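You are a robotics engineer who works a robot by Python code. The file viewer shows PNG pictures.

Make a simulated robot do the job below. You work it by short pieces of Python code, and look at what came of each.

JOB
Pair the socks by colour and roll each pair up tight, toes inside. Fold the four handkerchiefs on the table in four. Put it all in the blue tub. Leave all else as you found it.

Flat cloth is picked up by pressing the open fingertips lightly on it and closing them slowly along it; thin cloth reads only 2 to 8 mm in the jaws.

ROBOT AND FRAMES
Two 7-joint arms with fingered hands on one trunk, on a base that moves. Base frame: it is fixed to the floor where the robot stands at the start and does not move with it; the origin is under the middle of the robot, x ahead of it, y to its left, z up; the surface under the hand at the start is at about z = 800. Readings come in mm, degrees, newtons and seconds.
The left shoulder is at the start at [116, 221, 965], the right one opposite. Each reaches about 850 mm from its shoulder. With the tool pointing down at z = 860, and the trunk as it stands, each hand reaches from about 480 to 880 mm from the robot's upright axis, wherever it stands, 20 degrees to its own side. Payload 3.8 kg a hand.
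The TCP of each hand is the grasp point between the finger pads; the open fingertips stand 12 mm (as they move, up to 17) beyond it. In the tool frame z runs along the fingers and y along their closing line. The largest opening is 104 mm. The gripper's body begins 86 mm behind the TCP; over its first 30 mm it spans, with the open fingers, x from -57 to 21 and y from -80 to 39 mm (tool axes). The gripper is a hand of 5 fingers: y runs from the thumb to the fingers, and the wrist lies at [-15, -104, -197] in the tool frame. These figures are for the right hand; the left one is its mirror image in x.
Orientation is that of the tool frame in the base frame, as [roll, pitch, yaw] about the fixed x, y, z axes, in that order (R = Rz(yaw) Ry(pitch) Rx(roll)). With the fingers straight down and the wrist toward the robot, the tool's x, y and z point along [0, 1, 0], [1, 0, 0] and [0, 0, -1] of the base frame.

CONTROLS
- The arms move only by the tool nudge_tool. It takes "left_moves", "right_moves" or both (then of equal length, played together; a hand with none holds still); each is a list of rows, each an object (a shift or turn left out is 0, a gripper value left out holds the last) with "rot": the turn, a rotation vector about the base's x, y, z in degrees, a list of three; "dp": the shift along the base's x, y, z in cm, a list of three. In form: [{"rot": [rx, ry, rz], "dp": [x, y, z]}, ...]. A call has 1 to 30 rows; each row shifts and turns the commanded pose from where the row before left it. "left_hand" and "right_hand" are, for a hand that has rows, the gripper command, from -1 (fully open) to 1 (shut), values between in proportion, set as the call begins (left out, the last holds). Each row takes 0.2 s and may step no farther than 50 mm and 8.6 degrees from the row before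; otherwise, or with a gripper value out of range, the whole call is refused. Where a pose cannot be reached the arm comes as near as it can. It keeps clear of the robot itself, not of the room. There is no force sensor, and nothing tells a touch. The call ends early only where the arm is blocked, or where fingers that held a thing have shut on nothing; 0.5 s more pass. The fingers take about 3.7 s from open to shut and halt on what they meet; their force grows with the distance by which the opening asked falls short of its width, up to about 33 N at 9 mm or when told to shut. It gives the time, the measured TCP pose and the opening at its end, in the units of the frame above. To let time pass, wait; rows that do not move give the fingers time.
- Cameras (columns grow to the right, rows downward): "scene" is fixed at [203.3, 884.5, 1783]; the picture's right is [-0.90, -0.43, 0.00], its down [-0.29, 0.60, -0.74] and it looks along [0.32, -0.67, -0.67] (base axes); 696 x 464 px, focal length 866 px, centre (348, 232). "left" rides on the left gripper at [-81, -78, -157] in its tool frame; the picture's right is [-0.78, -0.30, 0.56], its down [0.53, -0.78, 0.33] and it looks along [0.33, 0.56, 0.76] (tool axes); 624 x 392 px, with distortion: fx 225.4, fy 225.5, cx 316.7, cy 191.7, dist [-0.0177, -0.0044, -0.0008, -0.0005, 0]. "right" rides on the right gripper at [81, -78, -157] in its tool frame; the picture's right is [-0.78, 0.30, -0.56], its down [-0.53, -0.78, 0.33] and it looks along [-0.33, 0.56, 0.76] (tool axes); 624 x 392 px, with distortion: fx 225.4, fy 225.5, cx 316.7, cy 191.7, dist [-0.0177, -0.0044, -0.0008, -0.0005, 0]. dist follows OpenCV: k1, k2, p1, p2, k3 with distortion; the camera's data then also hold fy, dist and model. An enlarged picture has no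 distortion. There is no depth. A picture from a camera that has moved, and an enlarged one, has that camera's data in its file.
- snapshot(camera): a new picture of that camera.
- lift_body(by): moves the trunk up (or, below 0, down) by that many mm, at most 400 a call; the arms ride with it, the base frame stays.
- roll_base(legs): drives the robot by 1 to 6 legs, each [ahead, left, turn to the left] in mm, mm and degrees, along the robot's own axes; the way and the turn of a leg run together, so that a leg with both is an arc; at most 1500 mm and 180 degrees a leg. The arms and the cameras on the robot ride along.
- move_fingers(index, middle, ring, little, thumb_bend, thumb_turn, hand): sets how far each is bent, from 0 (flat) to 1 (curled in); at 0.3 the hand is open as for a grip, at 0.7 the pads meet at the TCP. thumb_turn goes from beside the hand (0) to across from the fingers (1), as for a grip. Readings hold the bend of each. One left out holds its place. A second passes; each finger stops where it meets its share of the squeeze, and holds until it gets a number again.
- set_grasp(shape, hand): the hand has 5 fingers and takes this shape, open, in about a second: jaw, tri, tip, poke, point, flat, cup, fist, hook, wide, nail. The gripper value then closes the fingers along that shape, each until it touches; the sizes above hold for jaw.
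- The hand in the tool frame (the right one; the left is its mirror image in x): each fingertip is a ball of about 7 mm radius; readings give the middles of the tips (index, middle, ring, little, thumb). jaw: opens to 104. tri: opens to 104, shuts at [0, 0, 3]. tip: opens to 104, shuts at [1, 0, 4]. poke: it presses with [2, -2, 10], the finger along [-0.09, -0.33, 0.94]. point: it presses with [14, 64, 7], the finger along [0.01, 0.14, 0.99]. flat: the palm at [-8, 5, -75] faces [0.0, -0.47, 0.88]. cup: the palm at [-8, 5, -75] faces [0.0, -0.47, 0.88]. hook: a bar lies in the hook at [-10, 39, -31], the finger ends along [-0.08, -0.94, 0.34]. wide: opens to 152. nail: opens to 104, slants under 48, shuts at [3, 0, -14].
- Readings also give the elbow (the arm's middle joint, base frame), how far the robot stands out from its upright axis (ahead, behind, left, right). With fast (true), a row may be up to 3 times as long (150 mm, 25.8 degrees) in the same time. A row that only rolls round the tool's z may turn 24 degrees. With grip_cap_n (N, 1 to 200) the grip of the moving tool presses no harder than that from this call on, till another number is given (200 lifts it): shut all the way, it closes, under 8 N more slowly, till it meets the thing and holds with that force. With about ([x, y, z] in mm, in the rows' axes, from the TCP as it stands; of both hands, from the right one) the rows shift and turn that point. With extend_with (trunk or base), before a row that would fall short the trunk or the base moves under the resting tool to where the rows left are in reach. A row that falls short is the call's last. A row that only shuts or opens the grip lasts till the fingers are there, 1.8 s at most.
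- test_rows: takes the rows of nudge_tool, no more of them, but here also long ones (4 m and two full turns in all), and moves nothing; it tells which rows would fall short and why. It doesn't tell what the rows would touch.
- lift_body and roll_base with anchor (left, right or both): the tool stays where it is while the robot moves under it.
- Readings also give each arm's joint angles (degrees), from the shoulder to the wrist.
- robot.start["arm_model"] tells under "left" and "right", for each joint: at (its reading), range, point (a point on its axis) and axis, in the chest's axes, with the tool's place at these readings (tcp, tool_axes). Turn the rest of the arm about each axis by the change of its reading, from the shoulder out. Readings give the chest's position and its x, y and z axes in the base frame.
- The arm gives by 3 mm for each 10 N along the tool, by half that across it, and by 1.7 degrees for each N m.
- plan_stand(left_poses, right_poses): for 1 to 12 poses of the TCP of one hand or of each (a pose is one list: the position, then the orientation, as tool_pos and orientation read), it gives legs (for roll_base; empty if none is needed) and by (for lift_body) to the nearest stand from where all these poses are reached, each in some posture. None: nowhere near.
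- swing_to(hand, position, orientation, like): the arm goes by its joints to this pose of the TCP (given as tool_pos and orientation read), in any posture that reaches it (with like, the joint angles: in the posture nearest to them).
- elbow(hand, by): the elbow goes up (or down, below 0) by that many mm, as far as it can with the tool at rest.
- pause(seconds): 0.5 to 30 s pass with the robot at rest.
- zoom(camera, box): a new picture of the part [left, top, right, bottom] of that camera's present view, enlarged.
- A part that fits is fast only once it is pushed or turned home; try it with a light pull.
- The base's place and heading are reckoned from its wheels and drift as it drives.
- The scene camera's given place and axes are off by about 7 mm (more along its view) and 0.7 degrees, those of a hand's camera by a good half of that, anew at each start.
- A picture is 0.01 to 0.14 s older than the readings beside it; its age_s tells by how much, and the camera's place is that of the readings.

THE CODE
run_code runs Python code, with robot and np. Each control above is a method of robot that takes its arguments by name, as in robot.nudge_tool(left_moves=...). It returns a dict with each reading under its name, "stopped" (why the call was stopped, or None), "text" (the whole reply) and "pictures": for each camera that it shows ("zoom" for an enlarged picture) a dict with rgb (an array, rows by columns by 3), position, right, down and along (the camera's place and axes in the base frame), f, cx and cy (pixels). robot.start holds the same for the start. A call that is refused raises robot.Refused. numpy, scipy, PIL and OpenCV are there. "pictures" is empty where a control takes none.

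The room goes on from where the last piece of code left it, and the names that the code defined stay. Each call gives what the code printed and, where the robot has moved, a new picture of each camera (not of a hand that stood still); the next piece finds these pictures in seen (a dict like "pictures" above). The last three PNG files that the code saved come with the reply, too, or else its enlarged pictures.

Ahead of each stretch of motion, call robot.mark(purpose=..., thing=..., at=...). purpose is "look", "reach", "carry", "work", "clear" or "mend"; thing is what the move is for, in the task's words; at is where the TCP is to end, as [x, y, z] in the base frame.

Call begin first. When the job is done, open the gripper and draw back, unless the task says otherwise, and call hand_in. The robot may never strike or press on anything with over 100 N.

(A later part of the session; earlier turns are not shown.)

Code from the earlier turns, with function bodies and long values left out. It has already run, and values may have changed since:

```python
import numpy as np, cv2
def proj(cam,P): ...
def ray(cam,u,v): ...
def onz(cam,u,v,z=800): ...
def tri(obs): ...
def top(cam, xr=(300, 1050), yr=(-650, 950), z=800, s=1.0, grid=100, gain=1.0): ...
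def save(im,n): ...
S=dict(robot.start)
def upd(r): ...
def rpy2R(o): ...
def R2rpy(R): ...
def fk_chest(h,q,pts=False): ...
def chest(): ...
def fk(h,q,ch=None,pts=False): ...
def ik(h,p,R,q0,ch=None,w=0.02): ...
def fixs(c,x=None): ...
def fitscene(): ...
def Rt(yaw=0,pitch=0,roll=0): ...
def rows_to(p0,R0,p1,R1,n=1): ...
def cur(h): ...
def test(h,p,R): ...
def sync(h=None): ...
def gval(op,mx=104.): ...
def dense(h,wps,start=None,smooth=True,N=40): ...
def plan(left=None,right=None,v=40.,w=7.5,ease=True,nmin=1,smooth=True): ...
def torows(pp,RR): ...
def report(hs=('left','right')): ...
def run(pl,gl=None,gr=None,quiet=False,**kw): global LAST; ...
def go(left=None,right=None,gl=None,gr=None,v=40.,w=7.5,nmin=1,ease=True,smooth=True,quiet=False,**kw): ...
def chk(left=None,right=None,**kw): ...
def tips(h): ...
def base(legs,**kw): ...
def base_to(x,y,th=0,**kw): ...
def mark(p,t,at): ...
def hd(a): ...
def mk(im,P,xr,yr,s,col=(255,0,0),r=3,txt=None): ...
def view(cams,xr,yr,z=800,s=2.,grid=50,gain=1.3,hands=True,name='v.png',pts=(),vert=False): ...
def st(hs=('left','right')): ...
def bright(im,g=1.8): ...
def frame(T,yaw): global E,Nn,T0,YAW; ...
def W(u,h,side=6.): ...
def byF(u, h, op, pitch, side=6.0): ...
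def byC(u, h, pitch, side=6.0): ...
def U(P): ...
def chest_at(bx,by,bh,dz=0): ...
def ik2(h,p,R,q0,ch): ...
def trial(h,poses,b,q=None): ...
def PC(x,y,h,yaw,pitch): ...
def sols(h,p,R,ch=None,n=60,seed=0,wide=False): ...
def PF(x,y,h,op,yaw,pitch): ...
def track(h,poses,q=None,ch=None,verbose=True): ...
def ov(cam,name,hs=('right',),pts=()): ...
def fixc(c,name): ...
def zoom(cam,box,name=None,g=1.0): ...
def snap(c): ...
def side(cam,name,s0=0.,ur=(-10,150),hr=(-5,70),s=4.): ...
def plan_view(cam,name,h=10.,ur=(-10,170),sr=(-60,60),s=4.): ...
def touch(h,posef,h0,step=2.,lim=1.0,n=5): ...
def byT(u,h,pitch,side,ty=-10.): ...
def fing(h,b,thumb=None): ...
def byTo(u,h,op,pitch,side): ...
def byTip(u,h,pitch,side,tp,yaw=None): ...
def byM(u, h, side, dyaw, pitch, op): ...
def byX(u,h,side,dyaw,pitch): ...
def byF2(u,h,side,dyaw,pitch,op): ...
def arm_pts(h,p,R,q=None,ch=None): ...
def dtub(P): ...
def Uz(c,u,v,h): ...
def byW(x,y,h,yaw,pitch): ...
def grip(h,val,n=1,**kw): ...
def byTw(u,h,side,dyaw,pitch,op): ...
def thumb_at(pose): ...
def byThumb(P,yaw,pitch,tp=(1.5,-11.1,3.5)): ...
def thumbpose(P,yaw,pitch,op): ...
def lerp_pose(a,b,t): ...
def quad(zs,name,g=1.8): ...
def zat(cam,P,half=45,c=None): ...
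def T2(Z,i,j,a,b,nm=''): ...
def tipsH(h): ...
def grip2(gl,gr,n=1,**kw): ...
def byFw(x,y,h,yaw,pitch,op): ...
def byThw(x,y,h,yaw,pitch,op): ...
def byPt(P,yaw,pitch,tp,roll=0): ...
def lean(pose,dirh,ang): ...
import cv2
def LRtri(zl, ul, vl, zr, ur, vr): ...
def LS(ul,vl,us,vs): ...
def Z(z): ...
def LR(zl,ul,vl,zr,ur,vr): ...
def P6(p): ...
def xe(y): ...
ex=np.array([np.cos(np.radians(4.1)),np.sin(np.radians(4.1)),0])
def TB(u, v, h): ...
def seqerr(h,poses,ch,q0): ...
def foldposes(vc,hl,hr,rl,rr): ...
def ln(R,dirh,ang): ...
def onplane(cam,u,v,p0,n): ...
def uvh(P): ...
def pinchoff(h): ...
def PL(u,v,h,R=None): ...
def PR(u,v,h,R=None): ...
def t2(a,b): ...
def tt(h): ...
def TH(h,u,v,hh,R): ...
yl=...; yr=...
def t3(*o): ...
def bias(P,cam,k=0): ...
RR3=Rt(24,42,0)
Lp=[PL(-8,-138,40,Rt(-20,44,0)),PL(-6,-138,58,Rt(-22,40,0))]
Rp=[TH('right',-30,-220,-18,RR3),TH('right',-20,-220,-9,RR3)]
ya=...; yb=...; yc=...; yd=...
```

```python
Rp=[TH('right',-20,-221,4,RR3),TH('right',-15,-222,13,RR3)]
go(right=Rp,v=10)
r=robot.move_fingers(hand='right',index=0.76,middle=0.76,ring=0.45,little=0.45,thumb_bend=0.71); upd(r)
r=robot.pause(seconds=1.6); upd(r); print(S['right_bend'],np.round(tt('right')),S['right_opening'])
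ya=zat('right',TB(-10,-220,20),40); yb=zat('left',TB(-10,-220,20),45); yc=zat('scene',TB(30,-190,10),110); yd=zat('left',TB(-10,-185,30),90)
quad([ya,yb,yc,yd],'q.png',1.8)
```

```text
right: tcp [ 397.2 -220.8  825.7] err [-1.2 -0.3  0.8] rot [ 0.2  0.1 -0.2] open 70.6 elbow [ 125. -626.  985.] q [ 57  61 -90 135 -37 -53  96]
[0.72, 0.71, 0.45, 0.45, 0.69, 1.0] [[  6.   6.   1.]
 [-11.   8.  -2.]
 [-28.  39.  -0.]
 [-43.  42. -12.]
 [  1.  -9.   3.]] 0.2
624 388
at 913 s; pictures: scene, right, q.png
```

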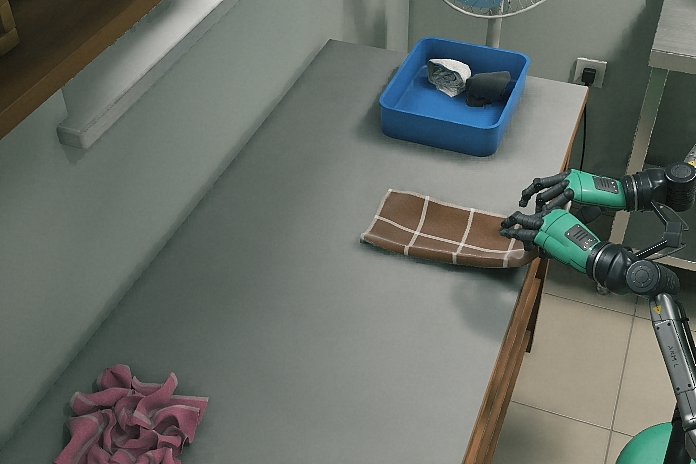

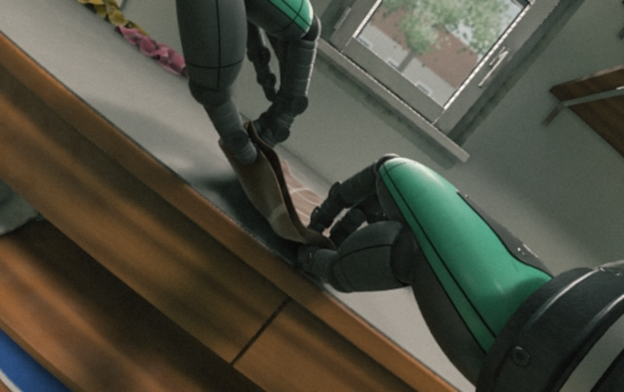

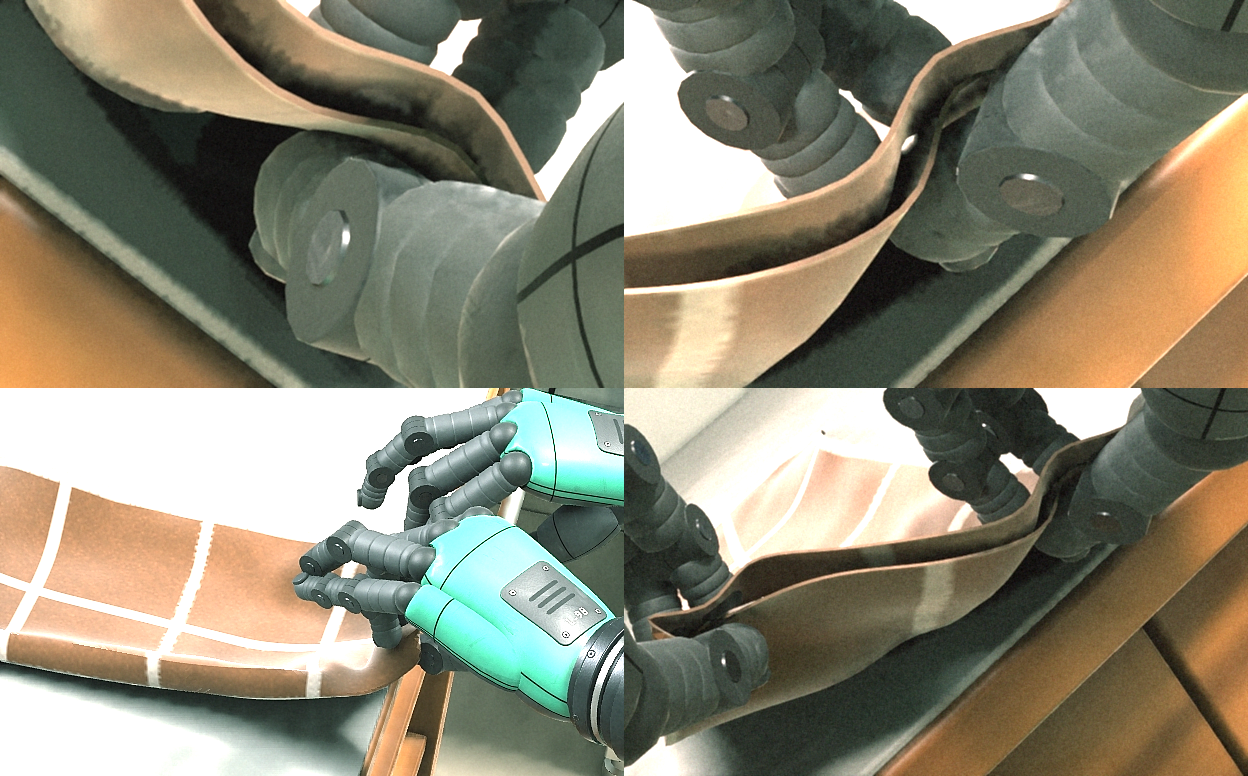

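```python
zs=zat('scene',TB(200,-165,5),130)
zf=zat('scene',tips('left')[3],30); zf['rgb']=zf['rgb'].copy()
for h in ('left','right'):
  for t in tips(h):
    p=proj(zf,t); cv2.circle(zf['rgb'],(int(p[0]),int(p[1])),4,(255,0,0),-1)
zl=zat('left',TB(270,-165,5),120); zr=zat('right',TB(270,-165,5),120)
quad([zs,zf,zl,zr],'q.png',1.3)
```

```text
624 388
at 913 s; pictures: q.png
```

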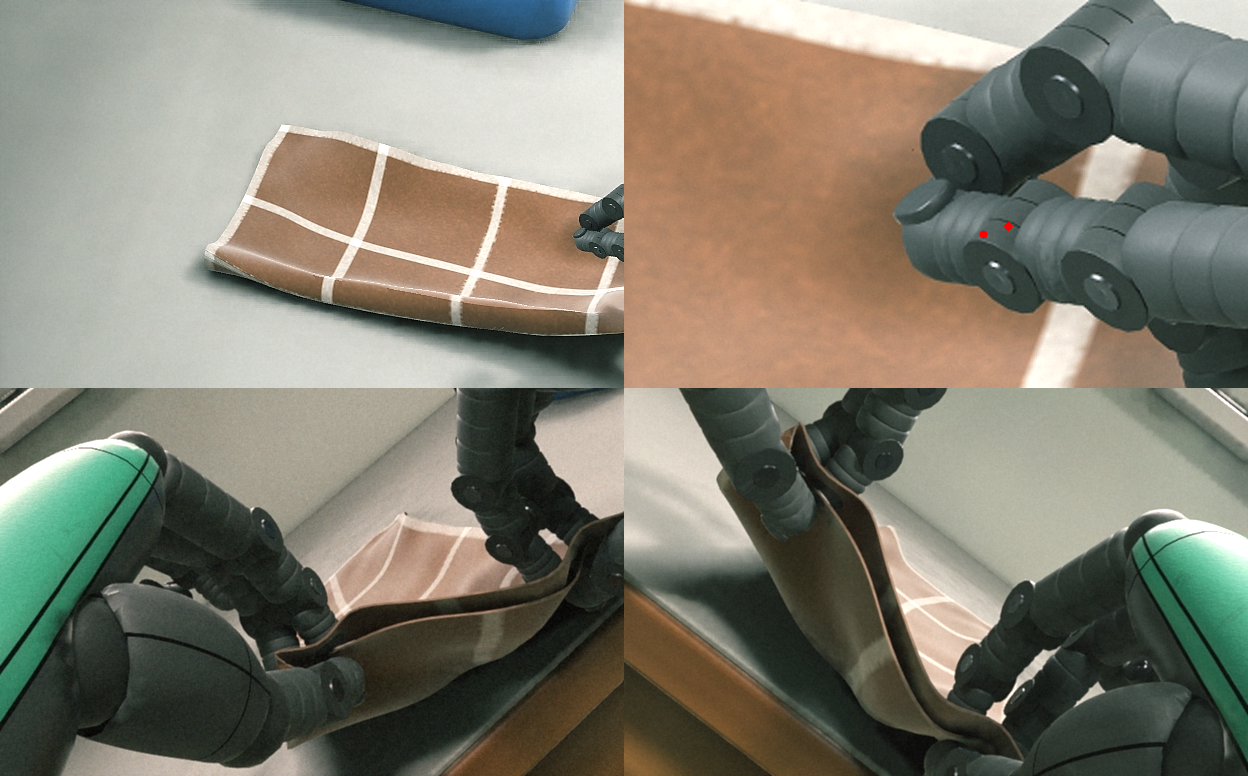

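```python
print('far open',uvh(onz(zs,281,125,806)),t3((zs,281,125),(zl,404,513-388)))
print('far loop',uvh(onz(zs,206,254,810)),t3((zs,206,254),(zr,886-624,526-388)))
print('mid',uvh(onz(zs,503,178,803)),uvh(onz(zs,457,325,800)),uvh(onz(zs,457,310,808)))
oL,oR=pinchoff('left'),pinchoff('right'); print(oL,oR,uvh(tips('left')[[0,4]].mean(0)),uvh(tips('right')[[0,4]].mean(0)))
arc=[(8,72),(45,110),(120,135),(185,115),(235,72),(258,36)]
ts=[0.1,0.25,0.5,0.7,0.88,1]
Lp=[PL(u-4,-135+t*17,h,Rt(-22-2*t,40*(1-t),-10*t)) for (u,h),t in zip(arc,ts)]
Rp=[PR(u+2,-225+t*14,h,Rt(25+7*t,42*(1-t),10*t)) for (u,h),t in zip(arc,ts)]
for a_,b_ in zip(Lp,Rp): print(np.round(np.linalg.norm((a_[0]+a_[1]@[-81,-78,-157])-(b_[0]+b_[1]@[81,-78,-157]))),end=' ')
print(np.linalg.norm(snap('left')['position']-np.array(snap('right')['position'])))
ok=chk(Lp,Rp)
```

```text
far open [ 275.5 -246.8    9. ] (array([ 280.8, -262.4,   -4.5]), np.float64(0.0))
far loop [ 274.4 -105.8   13. ] (array([ 273.7, -103.8,   14.9]), np.float64(0.0))
mid [ 123.5 -251.4    6. ] [ 112.7 -111.8    3. ] [ 114.7 -116.3   11. ]
[-5.9  -4.95  2.4 ] [ 3.8 -1.6  1.9] [  -7.1 -138.7   58.1] [  -4.7 -217.1   26. ]
83.0 88.0 91.0 89.0 85.0 80.0 65.91722446499932
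11 rows: every row is in reach
left fingertips at the last pose, as now bent (base frame): [[654.0, -103.0, 835.0], [657.0, -88.0, 838.0], [701.0, -87.0, 830.0], [709.0, -74.0, 840.0], [640.0, -95.0, 832.0]]
right fingertips at the last pose, as now bent (base frame): [[661.0, -189.0, 837.0], [666.0, -208.0, 840.0], [711.0, -198.0, 830.0], [722.0, -211.0, 840.0], [652.0, -199.0, 832.0]]
at 913 s; pictures: scene
```

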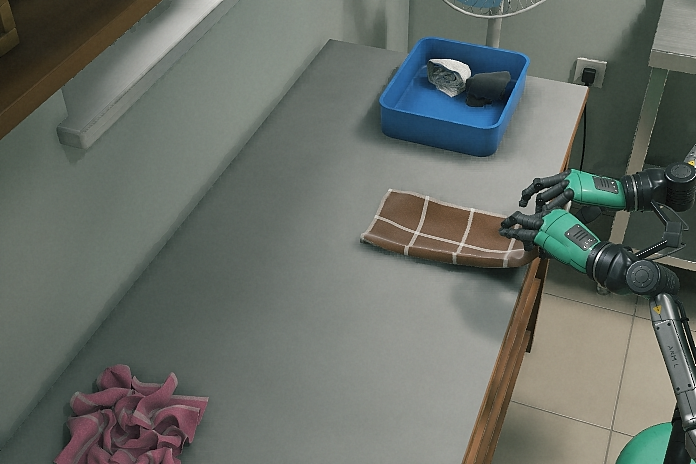

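```python
arc=[(8,72),(45,110),(120,135),(185,115),(232,74),(253,38)]
Lp=[PL(u-1,-136+t*11,h,Rt(-22-2*t,40*(1-t),-10*t)) for (u,h),t in zip(arc,ts)]
Rp=[PR(u+1,-222+t*7,h,Rt(25+7*t,42*(1-t),10*t)) for (u,h),t in zip(arc,ts)]
mark('work','fold the brown handkerchief a second time',list(Rp[-1][0]))
go(left=Lp,right=Rp,v=22)
zy=[zat('scene',TB(200,-170,10),120),zat('left',TB(240,-150,10),80),zat('right',TB(240,-200,10),80),zat('left',TB(190,-170,10),130)]
quad(zy,'q.png',1.5)
```

```text
left: tcp [ 652.3 -103.5  837.4] err [-0.3 -0.2  1.1] rot [-0.1 -0.   0. ] open 0.4 elbow [270.  91. 973.] q [ 70  10 -35  55  46 -67   1]
right: tcp [ 657.3 -200.   837.3] err [-0.2 -0.6  1.1] rot [ 0.1 -0.1 -0. ] open 0.1 elbow [ 293. -427. 1056.] q [ 92  14 -83  43  94 -50  -6]
624 388
at 918 s; pictures: scene, right, left, q.png
```

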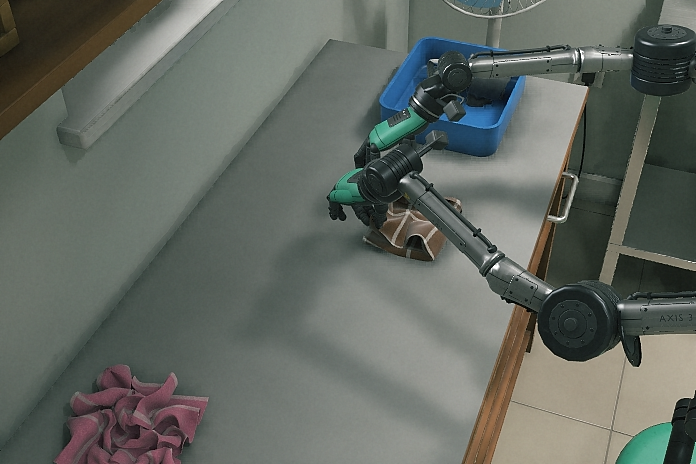

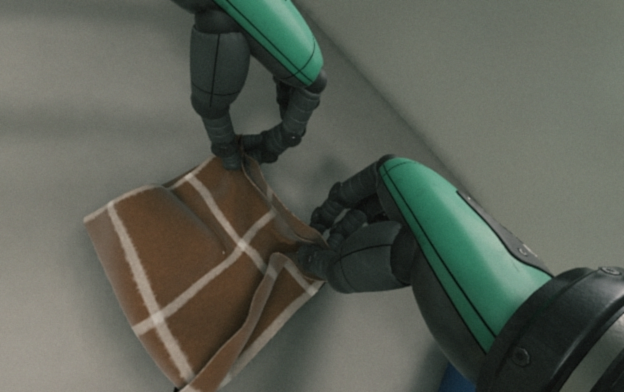

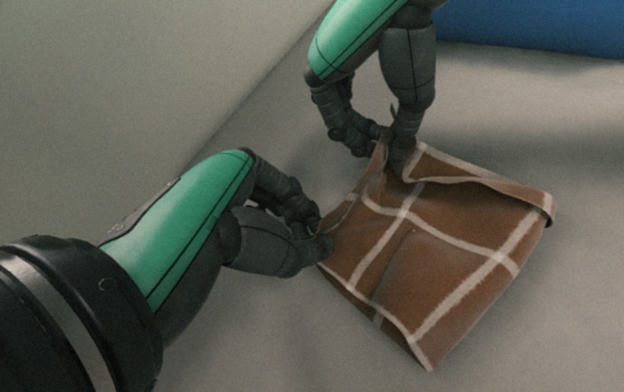

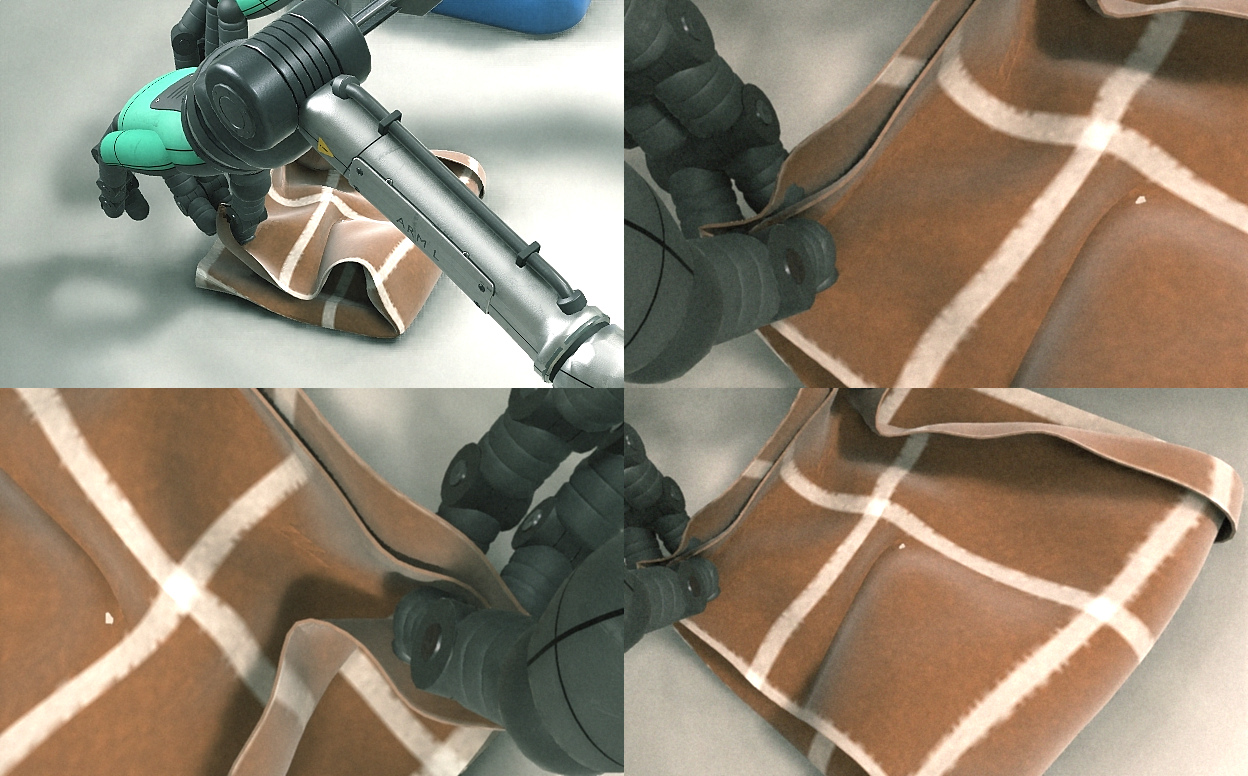

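```python
cl=snap('left'); cr=snap('right'); cs=zy[0]
print('crease loop corner',uvh(onz(cs,400,335,800)),uvh(onz(cl,430,371,800)),uvh(onz(cr,84,220,803)))
print('crease open corner',t3((cl,553,205),(cs,483,180)))
print('far loop',uvh(onz(cs,197,285,800)),'wave top',t3((cs,350,262),(cl,400,322)))
print('cross1',t3((zy[1],1099-624,134),(zy[2],181,591-388)),'spot',t3((zy[1],1140-624,200),(zy[2],109,618-388)))
print('cross2',t3((cl,500,256),(cr,156,318)))
print('far open',uvh(onz(cl,418,142,803)),uvh(onz(cr,324,282,803)))
print('curl',t3((cl,405,180),(cr,274,253)))
quad([zat('scene',TB(200,-130,10),70),zat('left',TB(200,-230,20),90),zat('right',TB(170,-230,20),100),zat('right',TB(200,-130,10),100)],'q.png',1.5)
```

```text
crease loop corner [ 148.3 -106.4    3. ] [142.1 -99.3   3. ] [ 137.4 -102.1    6. ]
crease open corner (array([ 138.7, -238.8,   15.6]), np.float64(0.9))
far loop [ 269.6 -103.5    3. ] wave top (array([ 176.6, -113.5,   42. ]), np.float64(5.3))
cross1 (array([ 216.4, -182.8,    9.5]), np.float64(1.8)) spot (array([ 203.2, -177.2,   -1.8]), np.float64(2.0))
cross2 (array([ 144.5, -189.8,   16.4]), np.float64(2.7))
far open [ 248.8 -254.     6. ] [ 254.5 -256.1    6. ]
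curl (array([ 228.4, -205. ,   24.3]), np.float64(1.0))
624 388
at 918 s; pictures: q.png
```

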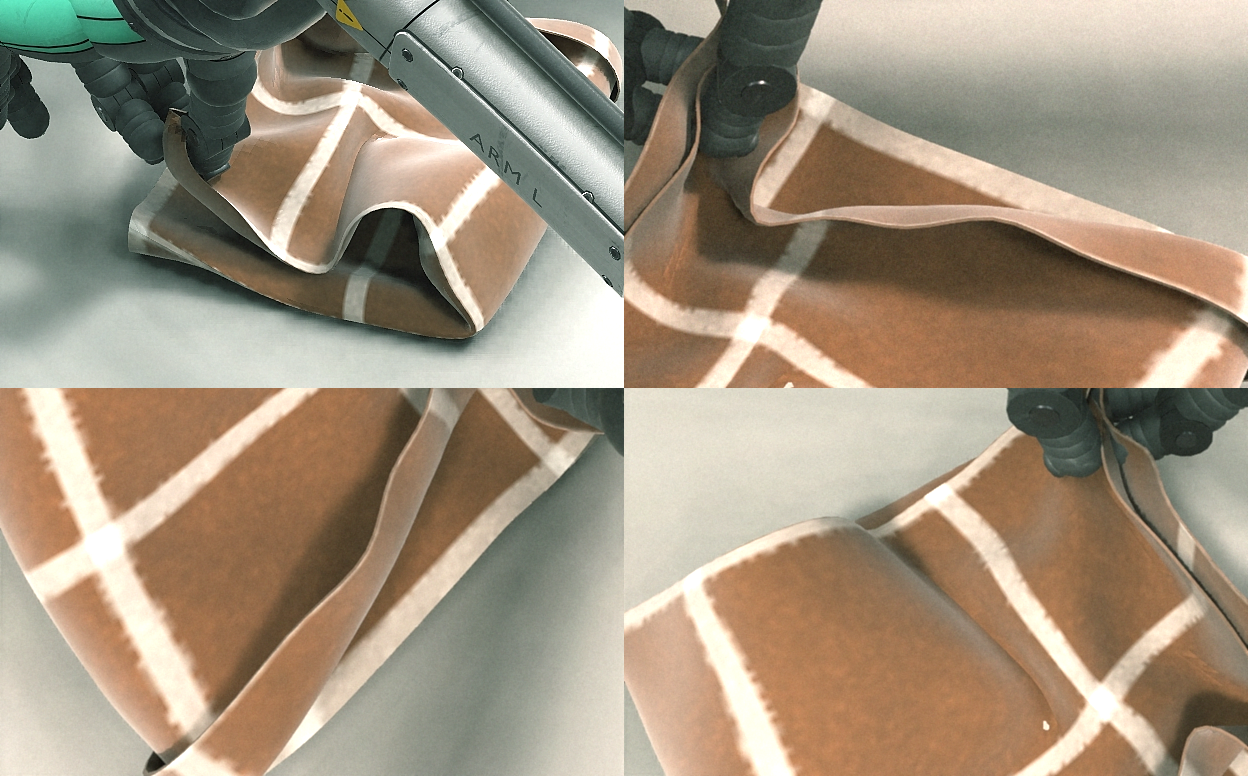

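```python
def LRpair(u,h,t,sp=92,vc=-176):
    return PL(u-1,vc+sp/2,h,Rt(-22-2*t,40*(1-t),-10*t)),PR(u+1,vc-sp/2,h,Rt(25+7*t,42*(1-t),10*t))
pp=[LRpair(205,115,0.75),LRpair(130,150,0.5),LRpair(55,120,0.25),LRpair(0,66,0.05)]
Lp=[p[0] for p in pp]; Rp=[p[1] for p in pp]
if chk(Lp,Rp):
    mark('mend','second fold of the brown handkerchief',list(Rp[-1][0]))
    go(left=Lp,right=Rp,v=28)
    zy=[zat('scene',TB(130,-170,20),170),zat('left',TB(10,-210,40),80),zat('right',TB(10,-180,30),90),zat('scene',TB(130,-120,10),80)]
    quad(zy,'q.png',1.5)
```

```text
10 rows: every row is in reach
left fingertips at the last pose, as now bent (base frame): [[396.0, -132.0, 870.0], [397.0, -116.0, 872.0], [437.0, -112.0, 894.0], [437.0, -97.0, 904.0], [388.0, -128.0, 858.0]]
right fingertips at the last pose, as now bent (base frame): [[402.0, -220.0, 869.0], [401.0, -239.0, 869.0], [443.0, -238.0, 892.0], [444.0, -253.0, 903.0], [397.0, -227.0, 856.0]]
left: tcp [ 396.2 -125.8  869.1] err [-1.8 -0.3  1.2] rot [ 0.1 -0.  -0.2] open 0.4 elbow [ 30. 218. 854.] q [ 11  36 -37 141 -13 -51  42]
right: tcp [ 403.1 -225.5  867.2] err [-0.7 -0.1  1.7] rot [0.2 0.2 0. ] open 0.2 elbow [ 126. -637. 1015.] q [ 66  66 -89 140 -23 -50  90]
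624 388
at 921 s; pictures: scene, right, left, q.png
```

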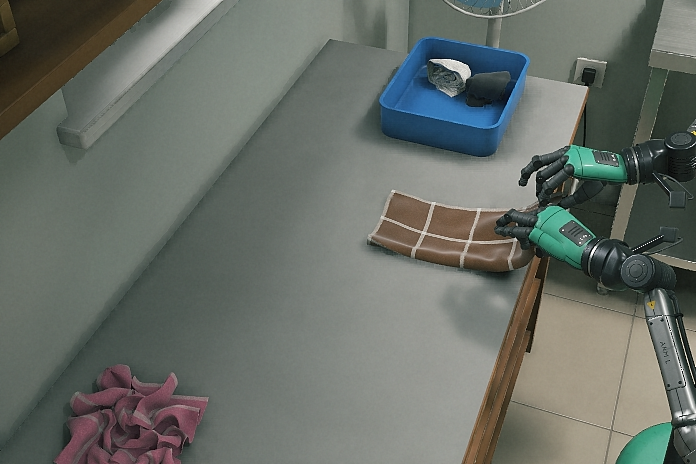

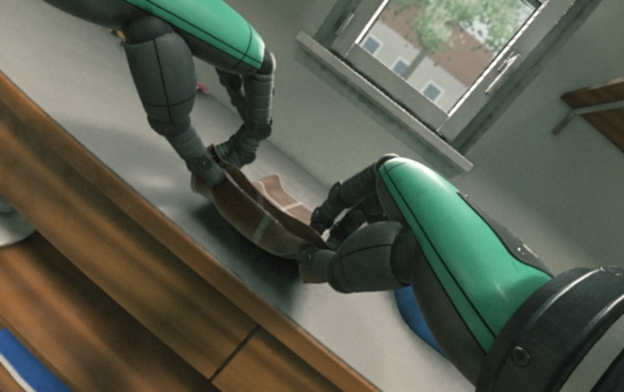

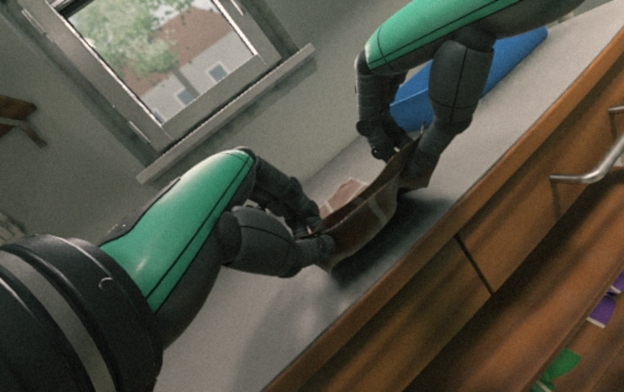

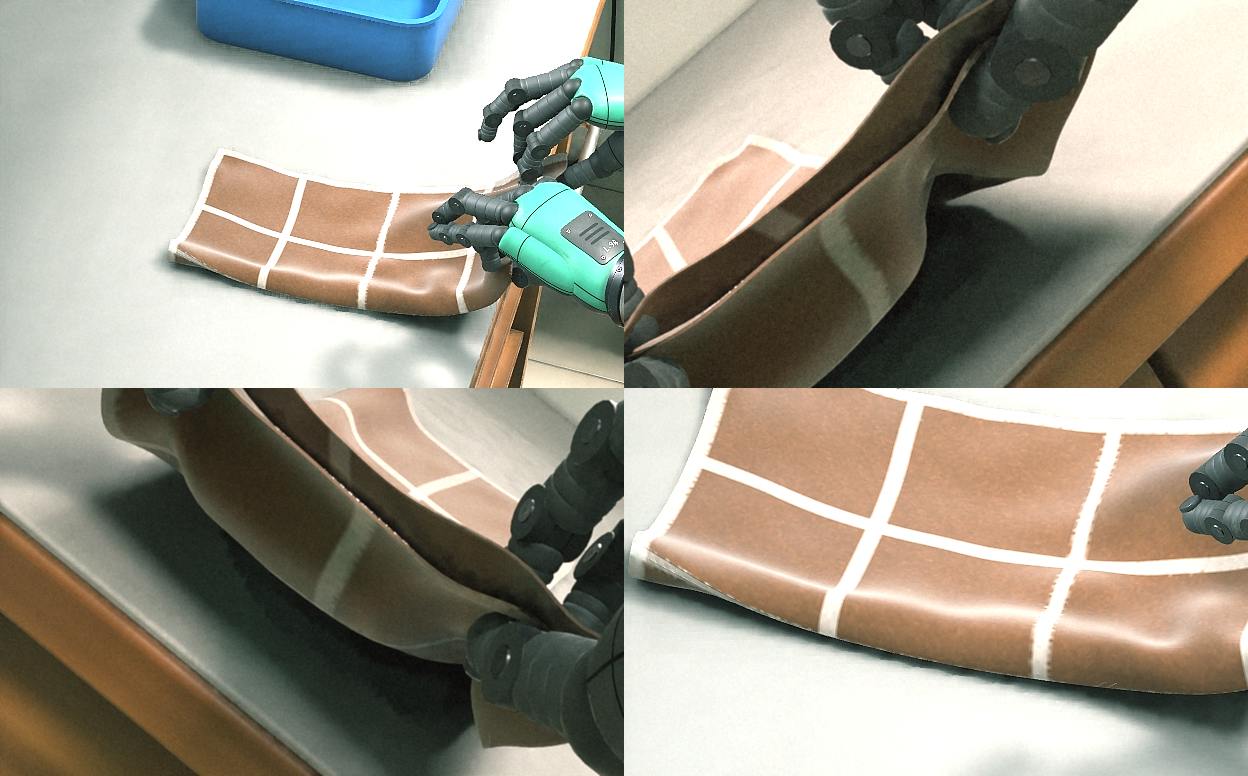

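```python
print('far open',uvh(onz(zy[0],219,149,806)),'far loop',uvh(onz(zy[0],168,247,810)),'c2',uvh(onz(zy[3],1040-624,678-388,800)))
pp=[LRpair(45,88,0.2),LRpair(110,100,0.45),LRpair(170,92,0.7),LRpair(215,68,0.88),LRpair(240,38,1,vc=-172)]
Lp=[p[0] for p in pp]; Rp=[p[1] for p in pp]
mark('work','fold the brown handkerchief a second time',list(Rp[-1][0]))
go(left=Lp,right=Rp,v=20)
zy=[zat('scene',TB(190,-170,10),110),zat('left',TB(180,-170,10),120),zat('right',TB(180,-180,10),120),zat('left',TB(220,-230,10),70)]
quad(zy,'q.png',1.5)
```

```text
far open [ 269.5 -246.1    9. ] far loop [ 264.4 -108.2   13. ] c2 [  99.8 -106.9    3. ]
left: tcp [ 638.  -105.6  837.8] err [-1.7 -0.4  1.5] rot [ 0.1  0.  -0.2] open 0.4 elbow [264. 104. 966.] q [ 69  12 -38  61  47 -68   4]
right: tcp [ 645.2 -204.3  837.6] err [ 0.4 -0.9  1.4] rot [ 0. -0. -0.] open 0.2 elbow [ 290. -448. 1066.] q [ 94  18 -90  50  97 -47  -2]
624 388
at 925 s; pictures: scene, right, left, q.png
```

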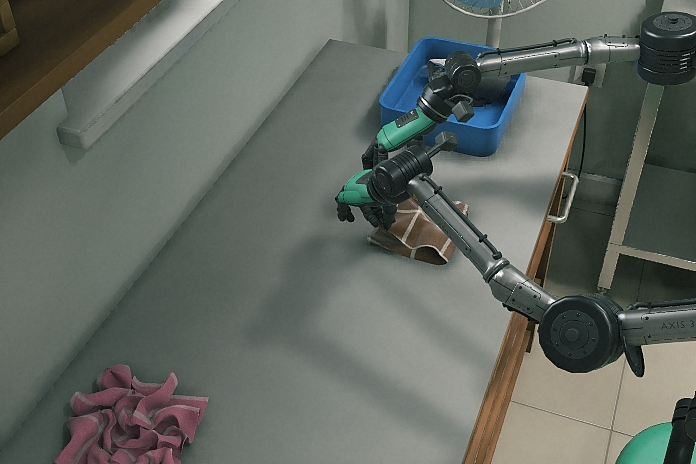

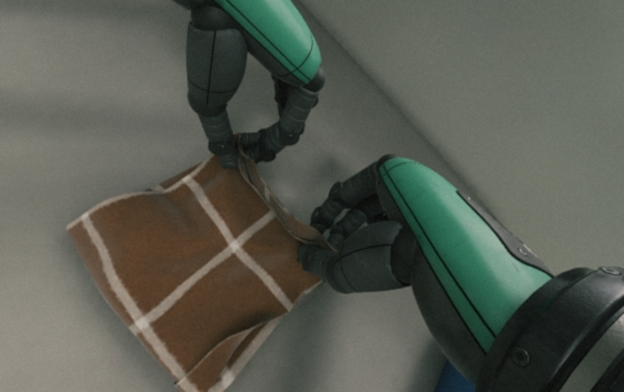

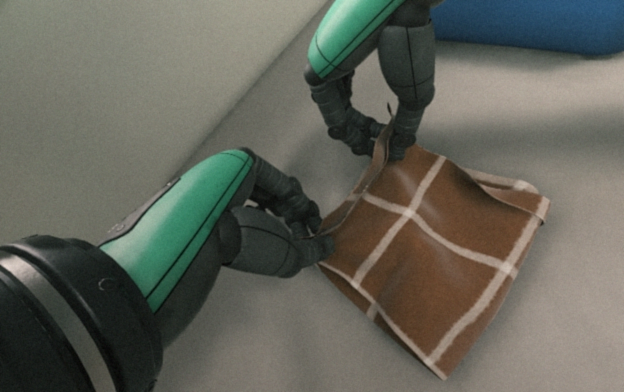

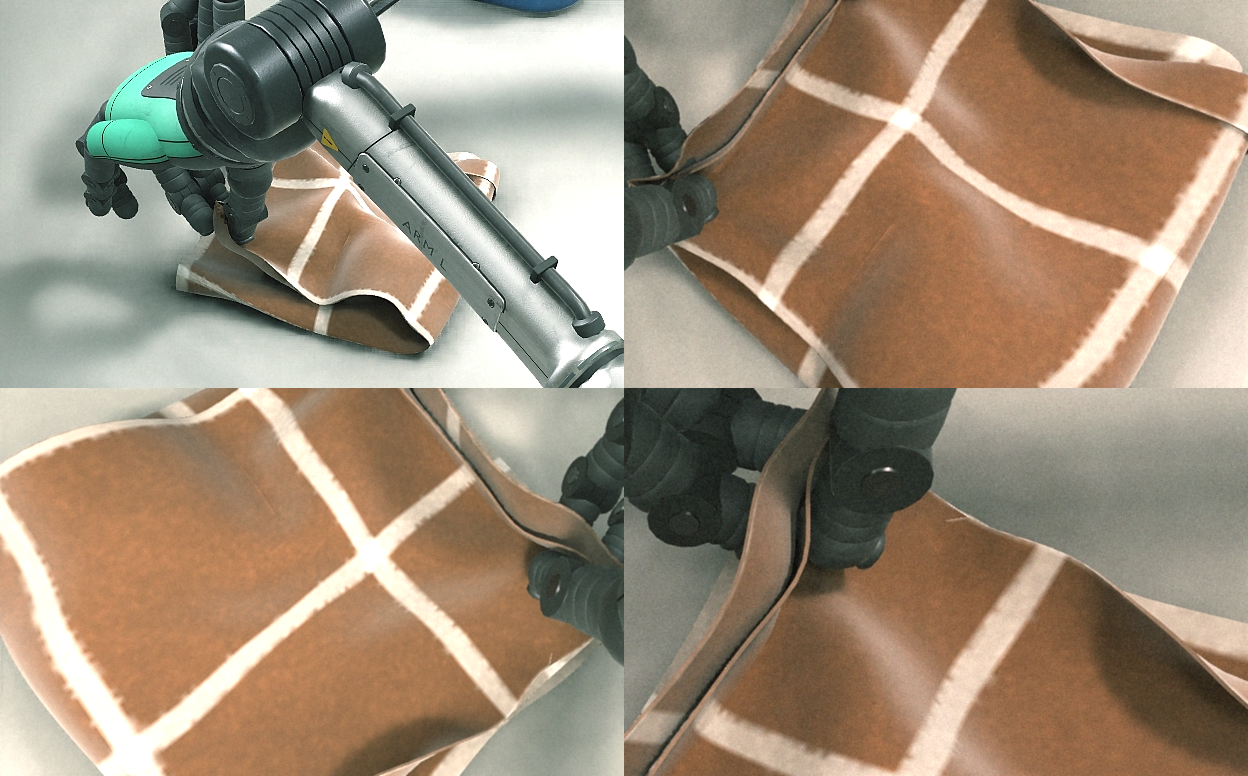

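```python
Lf=PL(259,-126,24,Rt(-24,0,-10)); Rf=PR(262,-217,19,Rt(32,0,10))
go(left=[Lf],right=[Rf],v=10)
mark('clear','brown handkerchief',list(Rf[0]+[0,0,60]))
for h in ('left','right'):
    r=robot.move_fingers(hand=h,index=0.47,middle=0.47,thumb_bend=0.66); upd(r)
z_=zat('left',TB(240,-180,10),100)
Lu=[(Lf[0]+[4,3,35],Lf[1]),(Lf[0]+[-30,110,90],Rt(-24,5,-5)),(np.array([560,80,920.]),Rt(-20,10,0))]
Ru=[(Rf[0]+[4,0,35],Rf[1]),(TB(200,-195,75),Rt(20,5,5)),(TB(130,-178,60),Rt(5,8,0))]
if chk(Lu,Ru):
    go(left=Lu,right=Ru,v=30)
zy=[zat('scene',TB(190,-170,10),110),z_,zat('right',TB(180,-170,10),120),zat('left',TB(180,-170,10),120)]
quad(zy,'q.png',1.5)
```

```text
left: tcp [ 658.9 -103.8  823.9] err [-0.7  0.   1.6] rot [ 0.1  0.  -0.1] open 0.4 elbow [273.  86. 979.] q [ 72   9 -37  50  48 -64  -1]
right: tcp [ 665.8 -201.5  818.1] err [ 0.2 -0.6  0.9] rot [ 0.  -0.   0.1] open 0.0 elbow [ 295. -406. 1054.] q [ 92  10 -87  34 100 -48 -12]
8 rows: every row is in reach
left fingertips at the last pose, as now bent (base frame): [[592.0, 61.0, 924.0], [598.0, 77.0, 924.0], [606.0, 93.0, 929.0], [610.0, 106.0, 941.0], [546.0, 82.0, 916.0]]
right fingertips at the last pose, as now bent (base frame): [[556.0, -161.0, 858.0], [553.0, -178.0, 859.0], [570.0, -194.0, 864.0], [571.0, -208.0, 876.0], [514.0, -169.0, 853.0]]
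left: tcp [559.   80.3 921.4] err [-1.   0.3  1.4] rot [ 0.1 -0.1 -0.1] open 35.4 elbow [164. 258. 951.] q [ 50  45 -22 103  53 -72   8]
right: tcp [ 527.6 -169.1  857.7] err [-0.1 -0.4  0.7] rot [ 0.  -0.3  0.3] open 35.2 elbow [ 279. -490. 1128.] q [ 109   26 -109  102   46  -63   87]
624 388
at 931 s; pictures: scene, right, left, q.png
```

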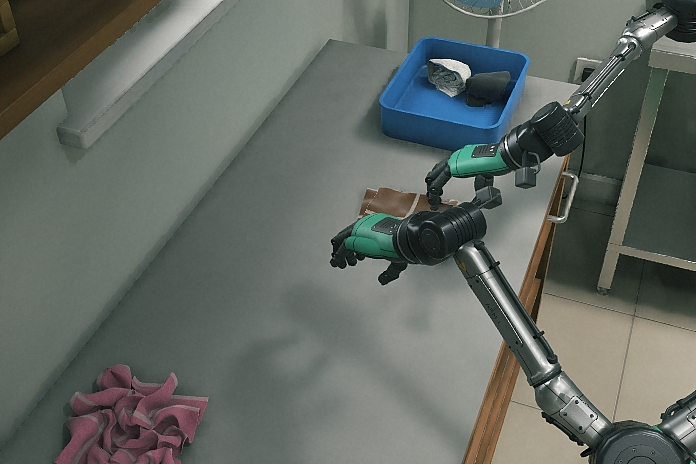

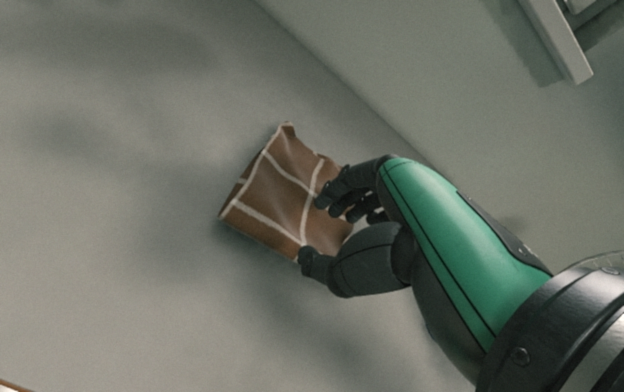

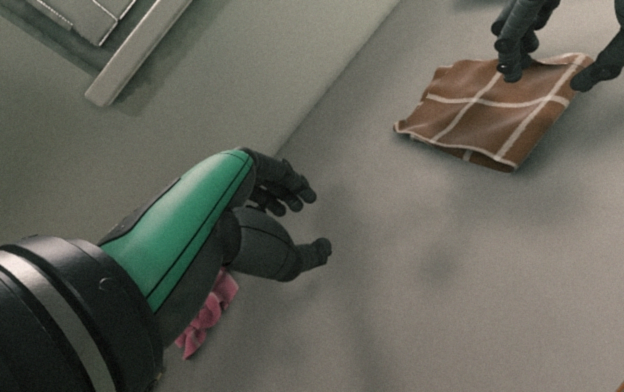

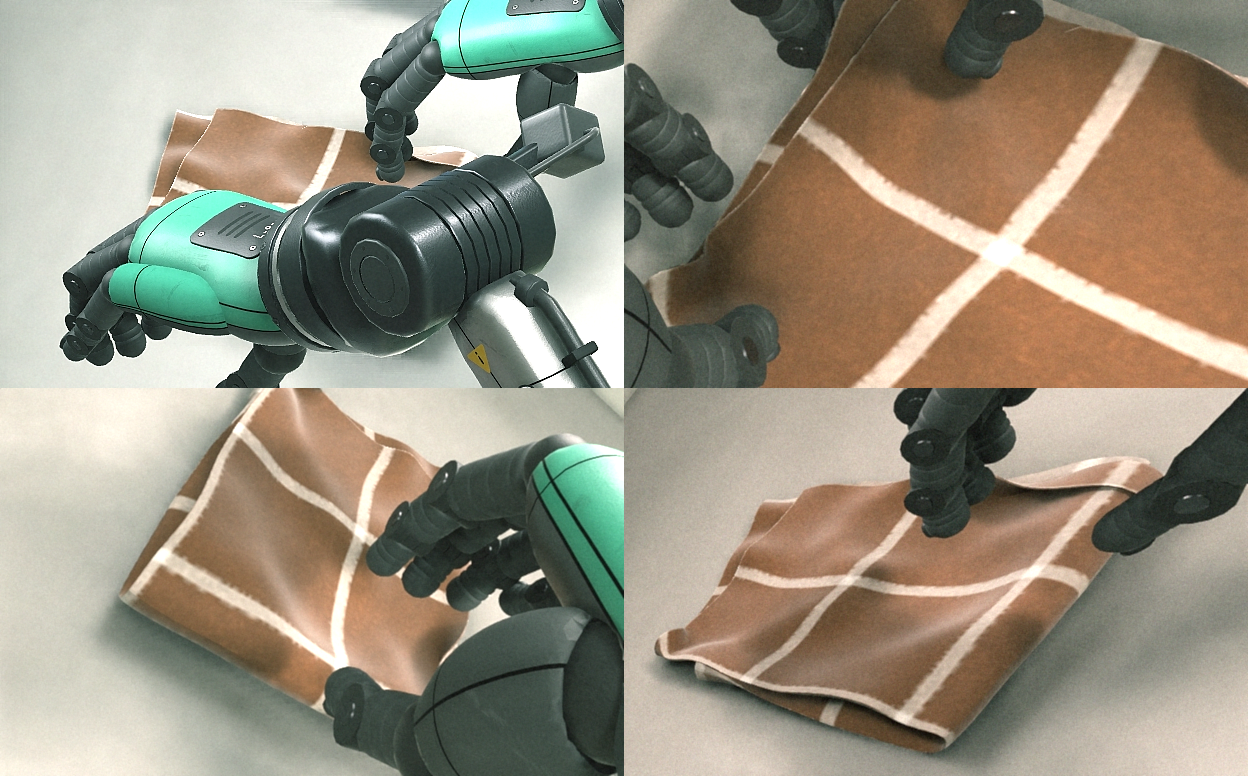

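```python
A,B=zy[3],zy[2]
for nm,a,b in [('loopcorner',(947,748),(120,598)),('cross',(1032,572),(338,662)),('end',(1087,587),(325,708)),('c2end',(903,716),(165,556)),('cross1',(848,577),(360,533))]:
    print(nm,t3((A,a[0]-624,a[1]-388),(B,b[0],b[1]-388)))
print('open crease corner',[uvh(onz(A,1148-624,460-388,z)) for z in (807,815)])
print('right cam crease',[uvh(onz(B,u,v-388,805)) for u,v in [(120,600),(220,660),(325,716)]])
cs=snap('scene')
rim=[(380,101),(388,118),(490,133),(503,127),(529,62),(521,55),(428,38),(420,42)]
print([np.round(onz(cs,u,v,865))[:2] for u,v in rim])
zt=zat('scene',[660,-520,830],190); quad([zt,zat('left',[660,-520,830],190),zt,zt],'q.png',1.2)
```

```text
loopcorner (array([ 130.8, -104.9,    1.5]), np.float64(1.8))
cross (array([ 145.9, -189.2,   14. ]), np.float64(2.7))
end (array([ 130.5, -195.2,    1.9]), np.float64(3.7))
c2end (array([ 150.2, -109.6,    9.4]), np.float64(2.0))
cross1 (array([ 220.6, -183.1,    6.5]), np.float64(2.5))
open crease corner [array([ 137.8, -251.7,   10. ]), array([ 134.9, -242.7,   18. ])]
right cam crease [array([ 128.9, -105.5,    8. ]), array([ 127.4, -147.1,    8. ]), array([ 128.2, -195.7,    8. ])]
[array([ 772., -394.]), array([ 735., -349.]), array([ 549., -384.]), array([ 534., -412.]), array([ 558., -651.]), array([ 581., -670.]), array([ 778., -653.]), array([ 787., -631.])]
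624 388
at 931 s; pictures: q.png
```

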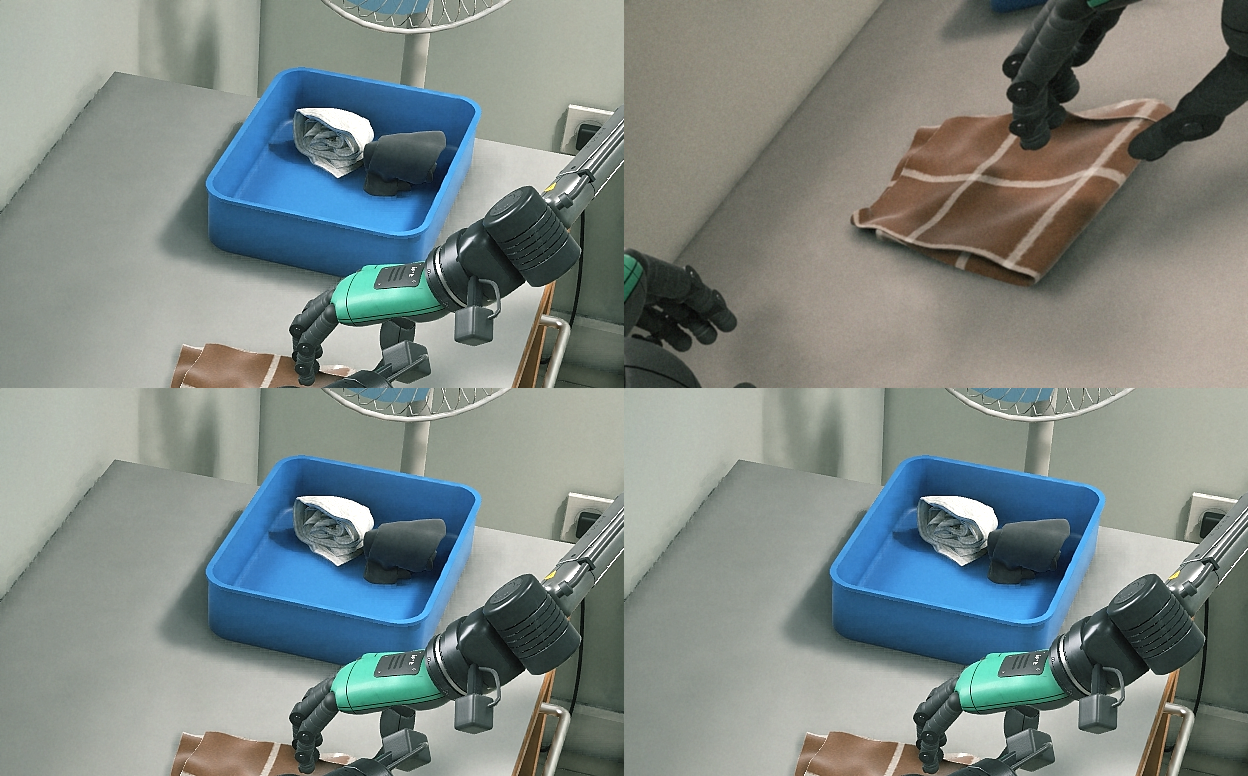

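```python
mark('reach','folded brown handkerchief',list(TB(143,-172,14)))
RG=Rt(4,4,0)
go(right=[(TB(141,-172,36),RG),(TB(143,-172,13.5),RG)],gr=gval(48),v=10)
print([uvh(t) for t in tips('right')])
z_=zat('left',TB(145,-175,10),50)
r=robot.nudge_tool(right_moves=[{'dp':[0,0,0]}]*6+[{'dp':[0.05,0,0.1]}]*4,right_hand=1,grip_cap_n=14); upd(r); sync()
print(S['right_opening'],[uvh(t) for t in tips('right')])
quad([z_,zat('left',TB(145,-175,15),50),zat('right',TB(145,-170,15),60),zat('left',TB(180,-175,10),110)],'q.png',1.5)
```

```text
right: tcp [ 540.8 -162.4  811.8] err [ 0.6 -0.6  1.3] rot [-0.1 -0.2  0.1] open 47.2 elbow [ 288. -466. 1107.] q [ 105   22 -110   92   48  -60   85]
[array([ 173.8, -166.4,   13. ]), array([ 175.2, -184.1,   13.7]), array([ 175.3, -201.2,   17.3]), array([ 175.8, -214.8,   29.1]), array([ 112.9, -172.4,    9.8])]
0.0 [array([ 148.9, -166.7,   13.7]), array([ 150.5, -185.4,   14.6]), array([ 145.5, -201.4,   18. ]), array([ 146.2, -216.2,   30.9]), array([ 134.8, -173.3,   13.8])]
624 388
at 937 s; pictures: scene, right, q.png
```

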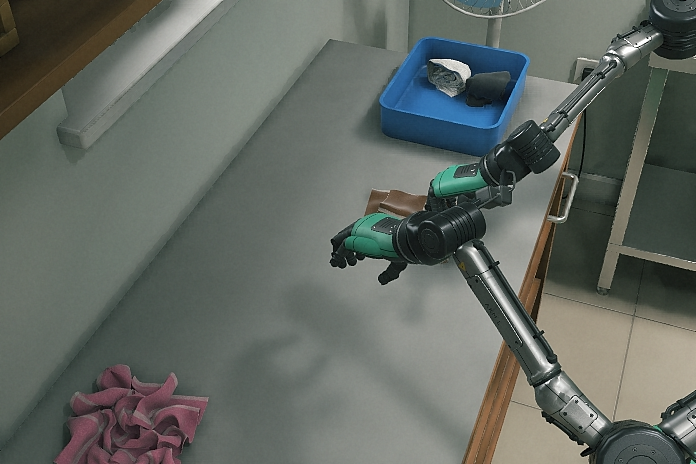

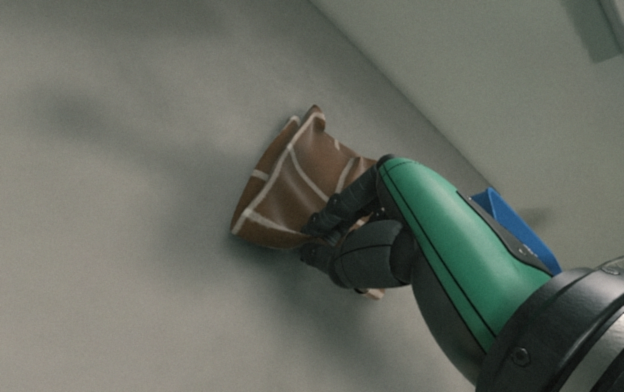

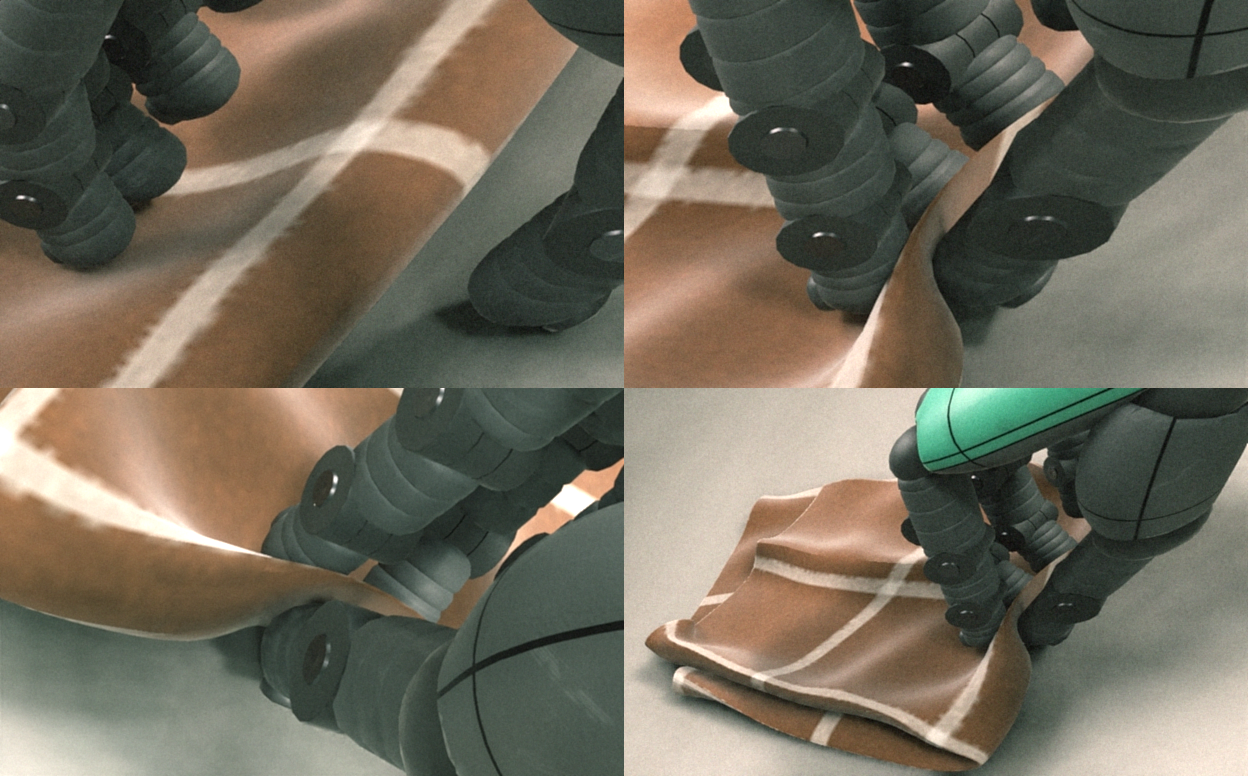

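```python
mark('carry','folded brown handkerchief',[630,-465,825])
go(right=[(TB(150,-172,50),RG),(TB(180,-175,105),Rt(4,8,0))],v=18)
quad([zat('left',TB(200,-175,50),110),zat('right',TB(190,-170,70),100),zat('scene',TB(200,-175,50),110),zat('left',TB(180,-175,100),50)],'q.png',1.5)
```

```text
right: tcp [ 577.9 -161.7  902.6] err [0.6 0.4 0.6] rot [-0.1 -0.  -0.2] open 0.0 elbow [ 285. -464. 1146.] q [ 112   21 -106   89   56  -61   77]
624 388
at 939 s; pictures: scene, right, q.png
```

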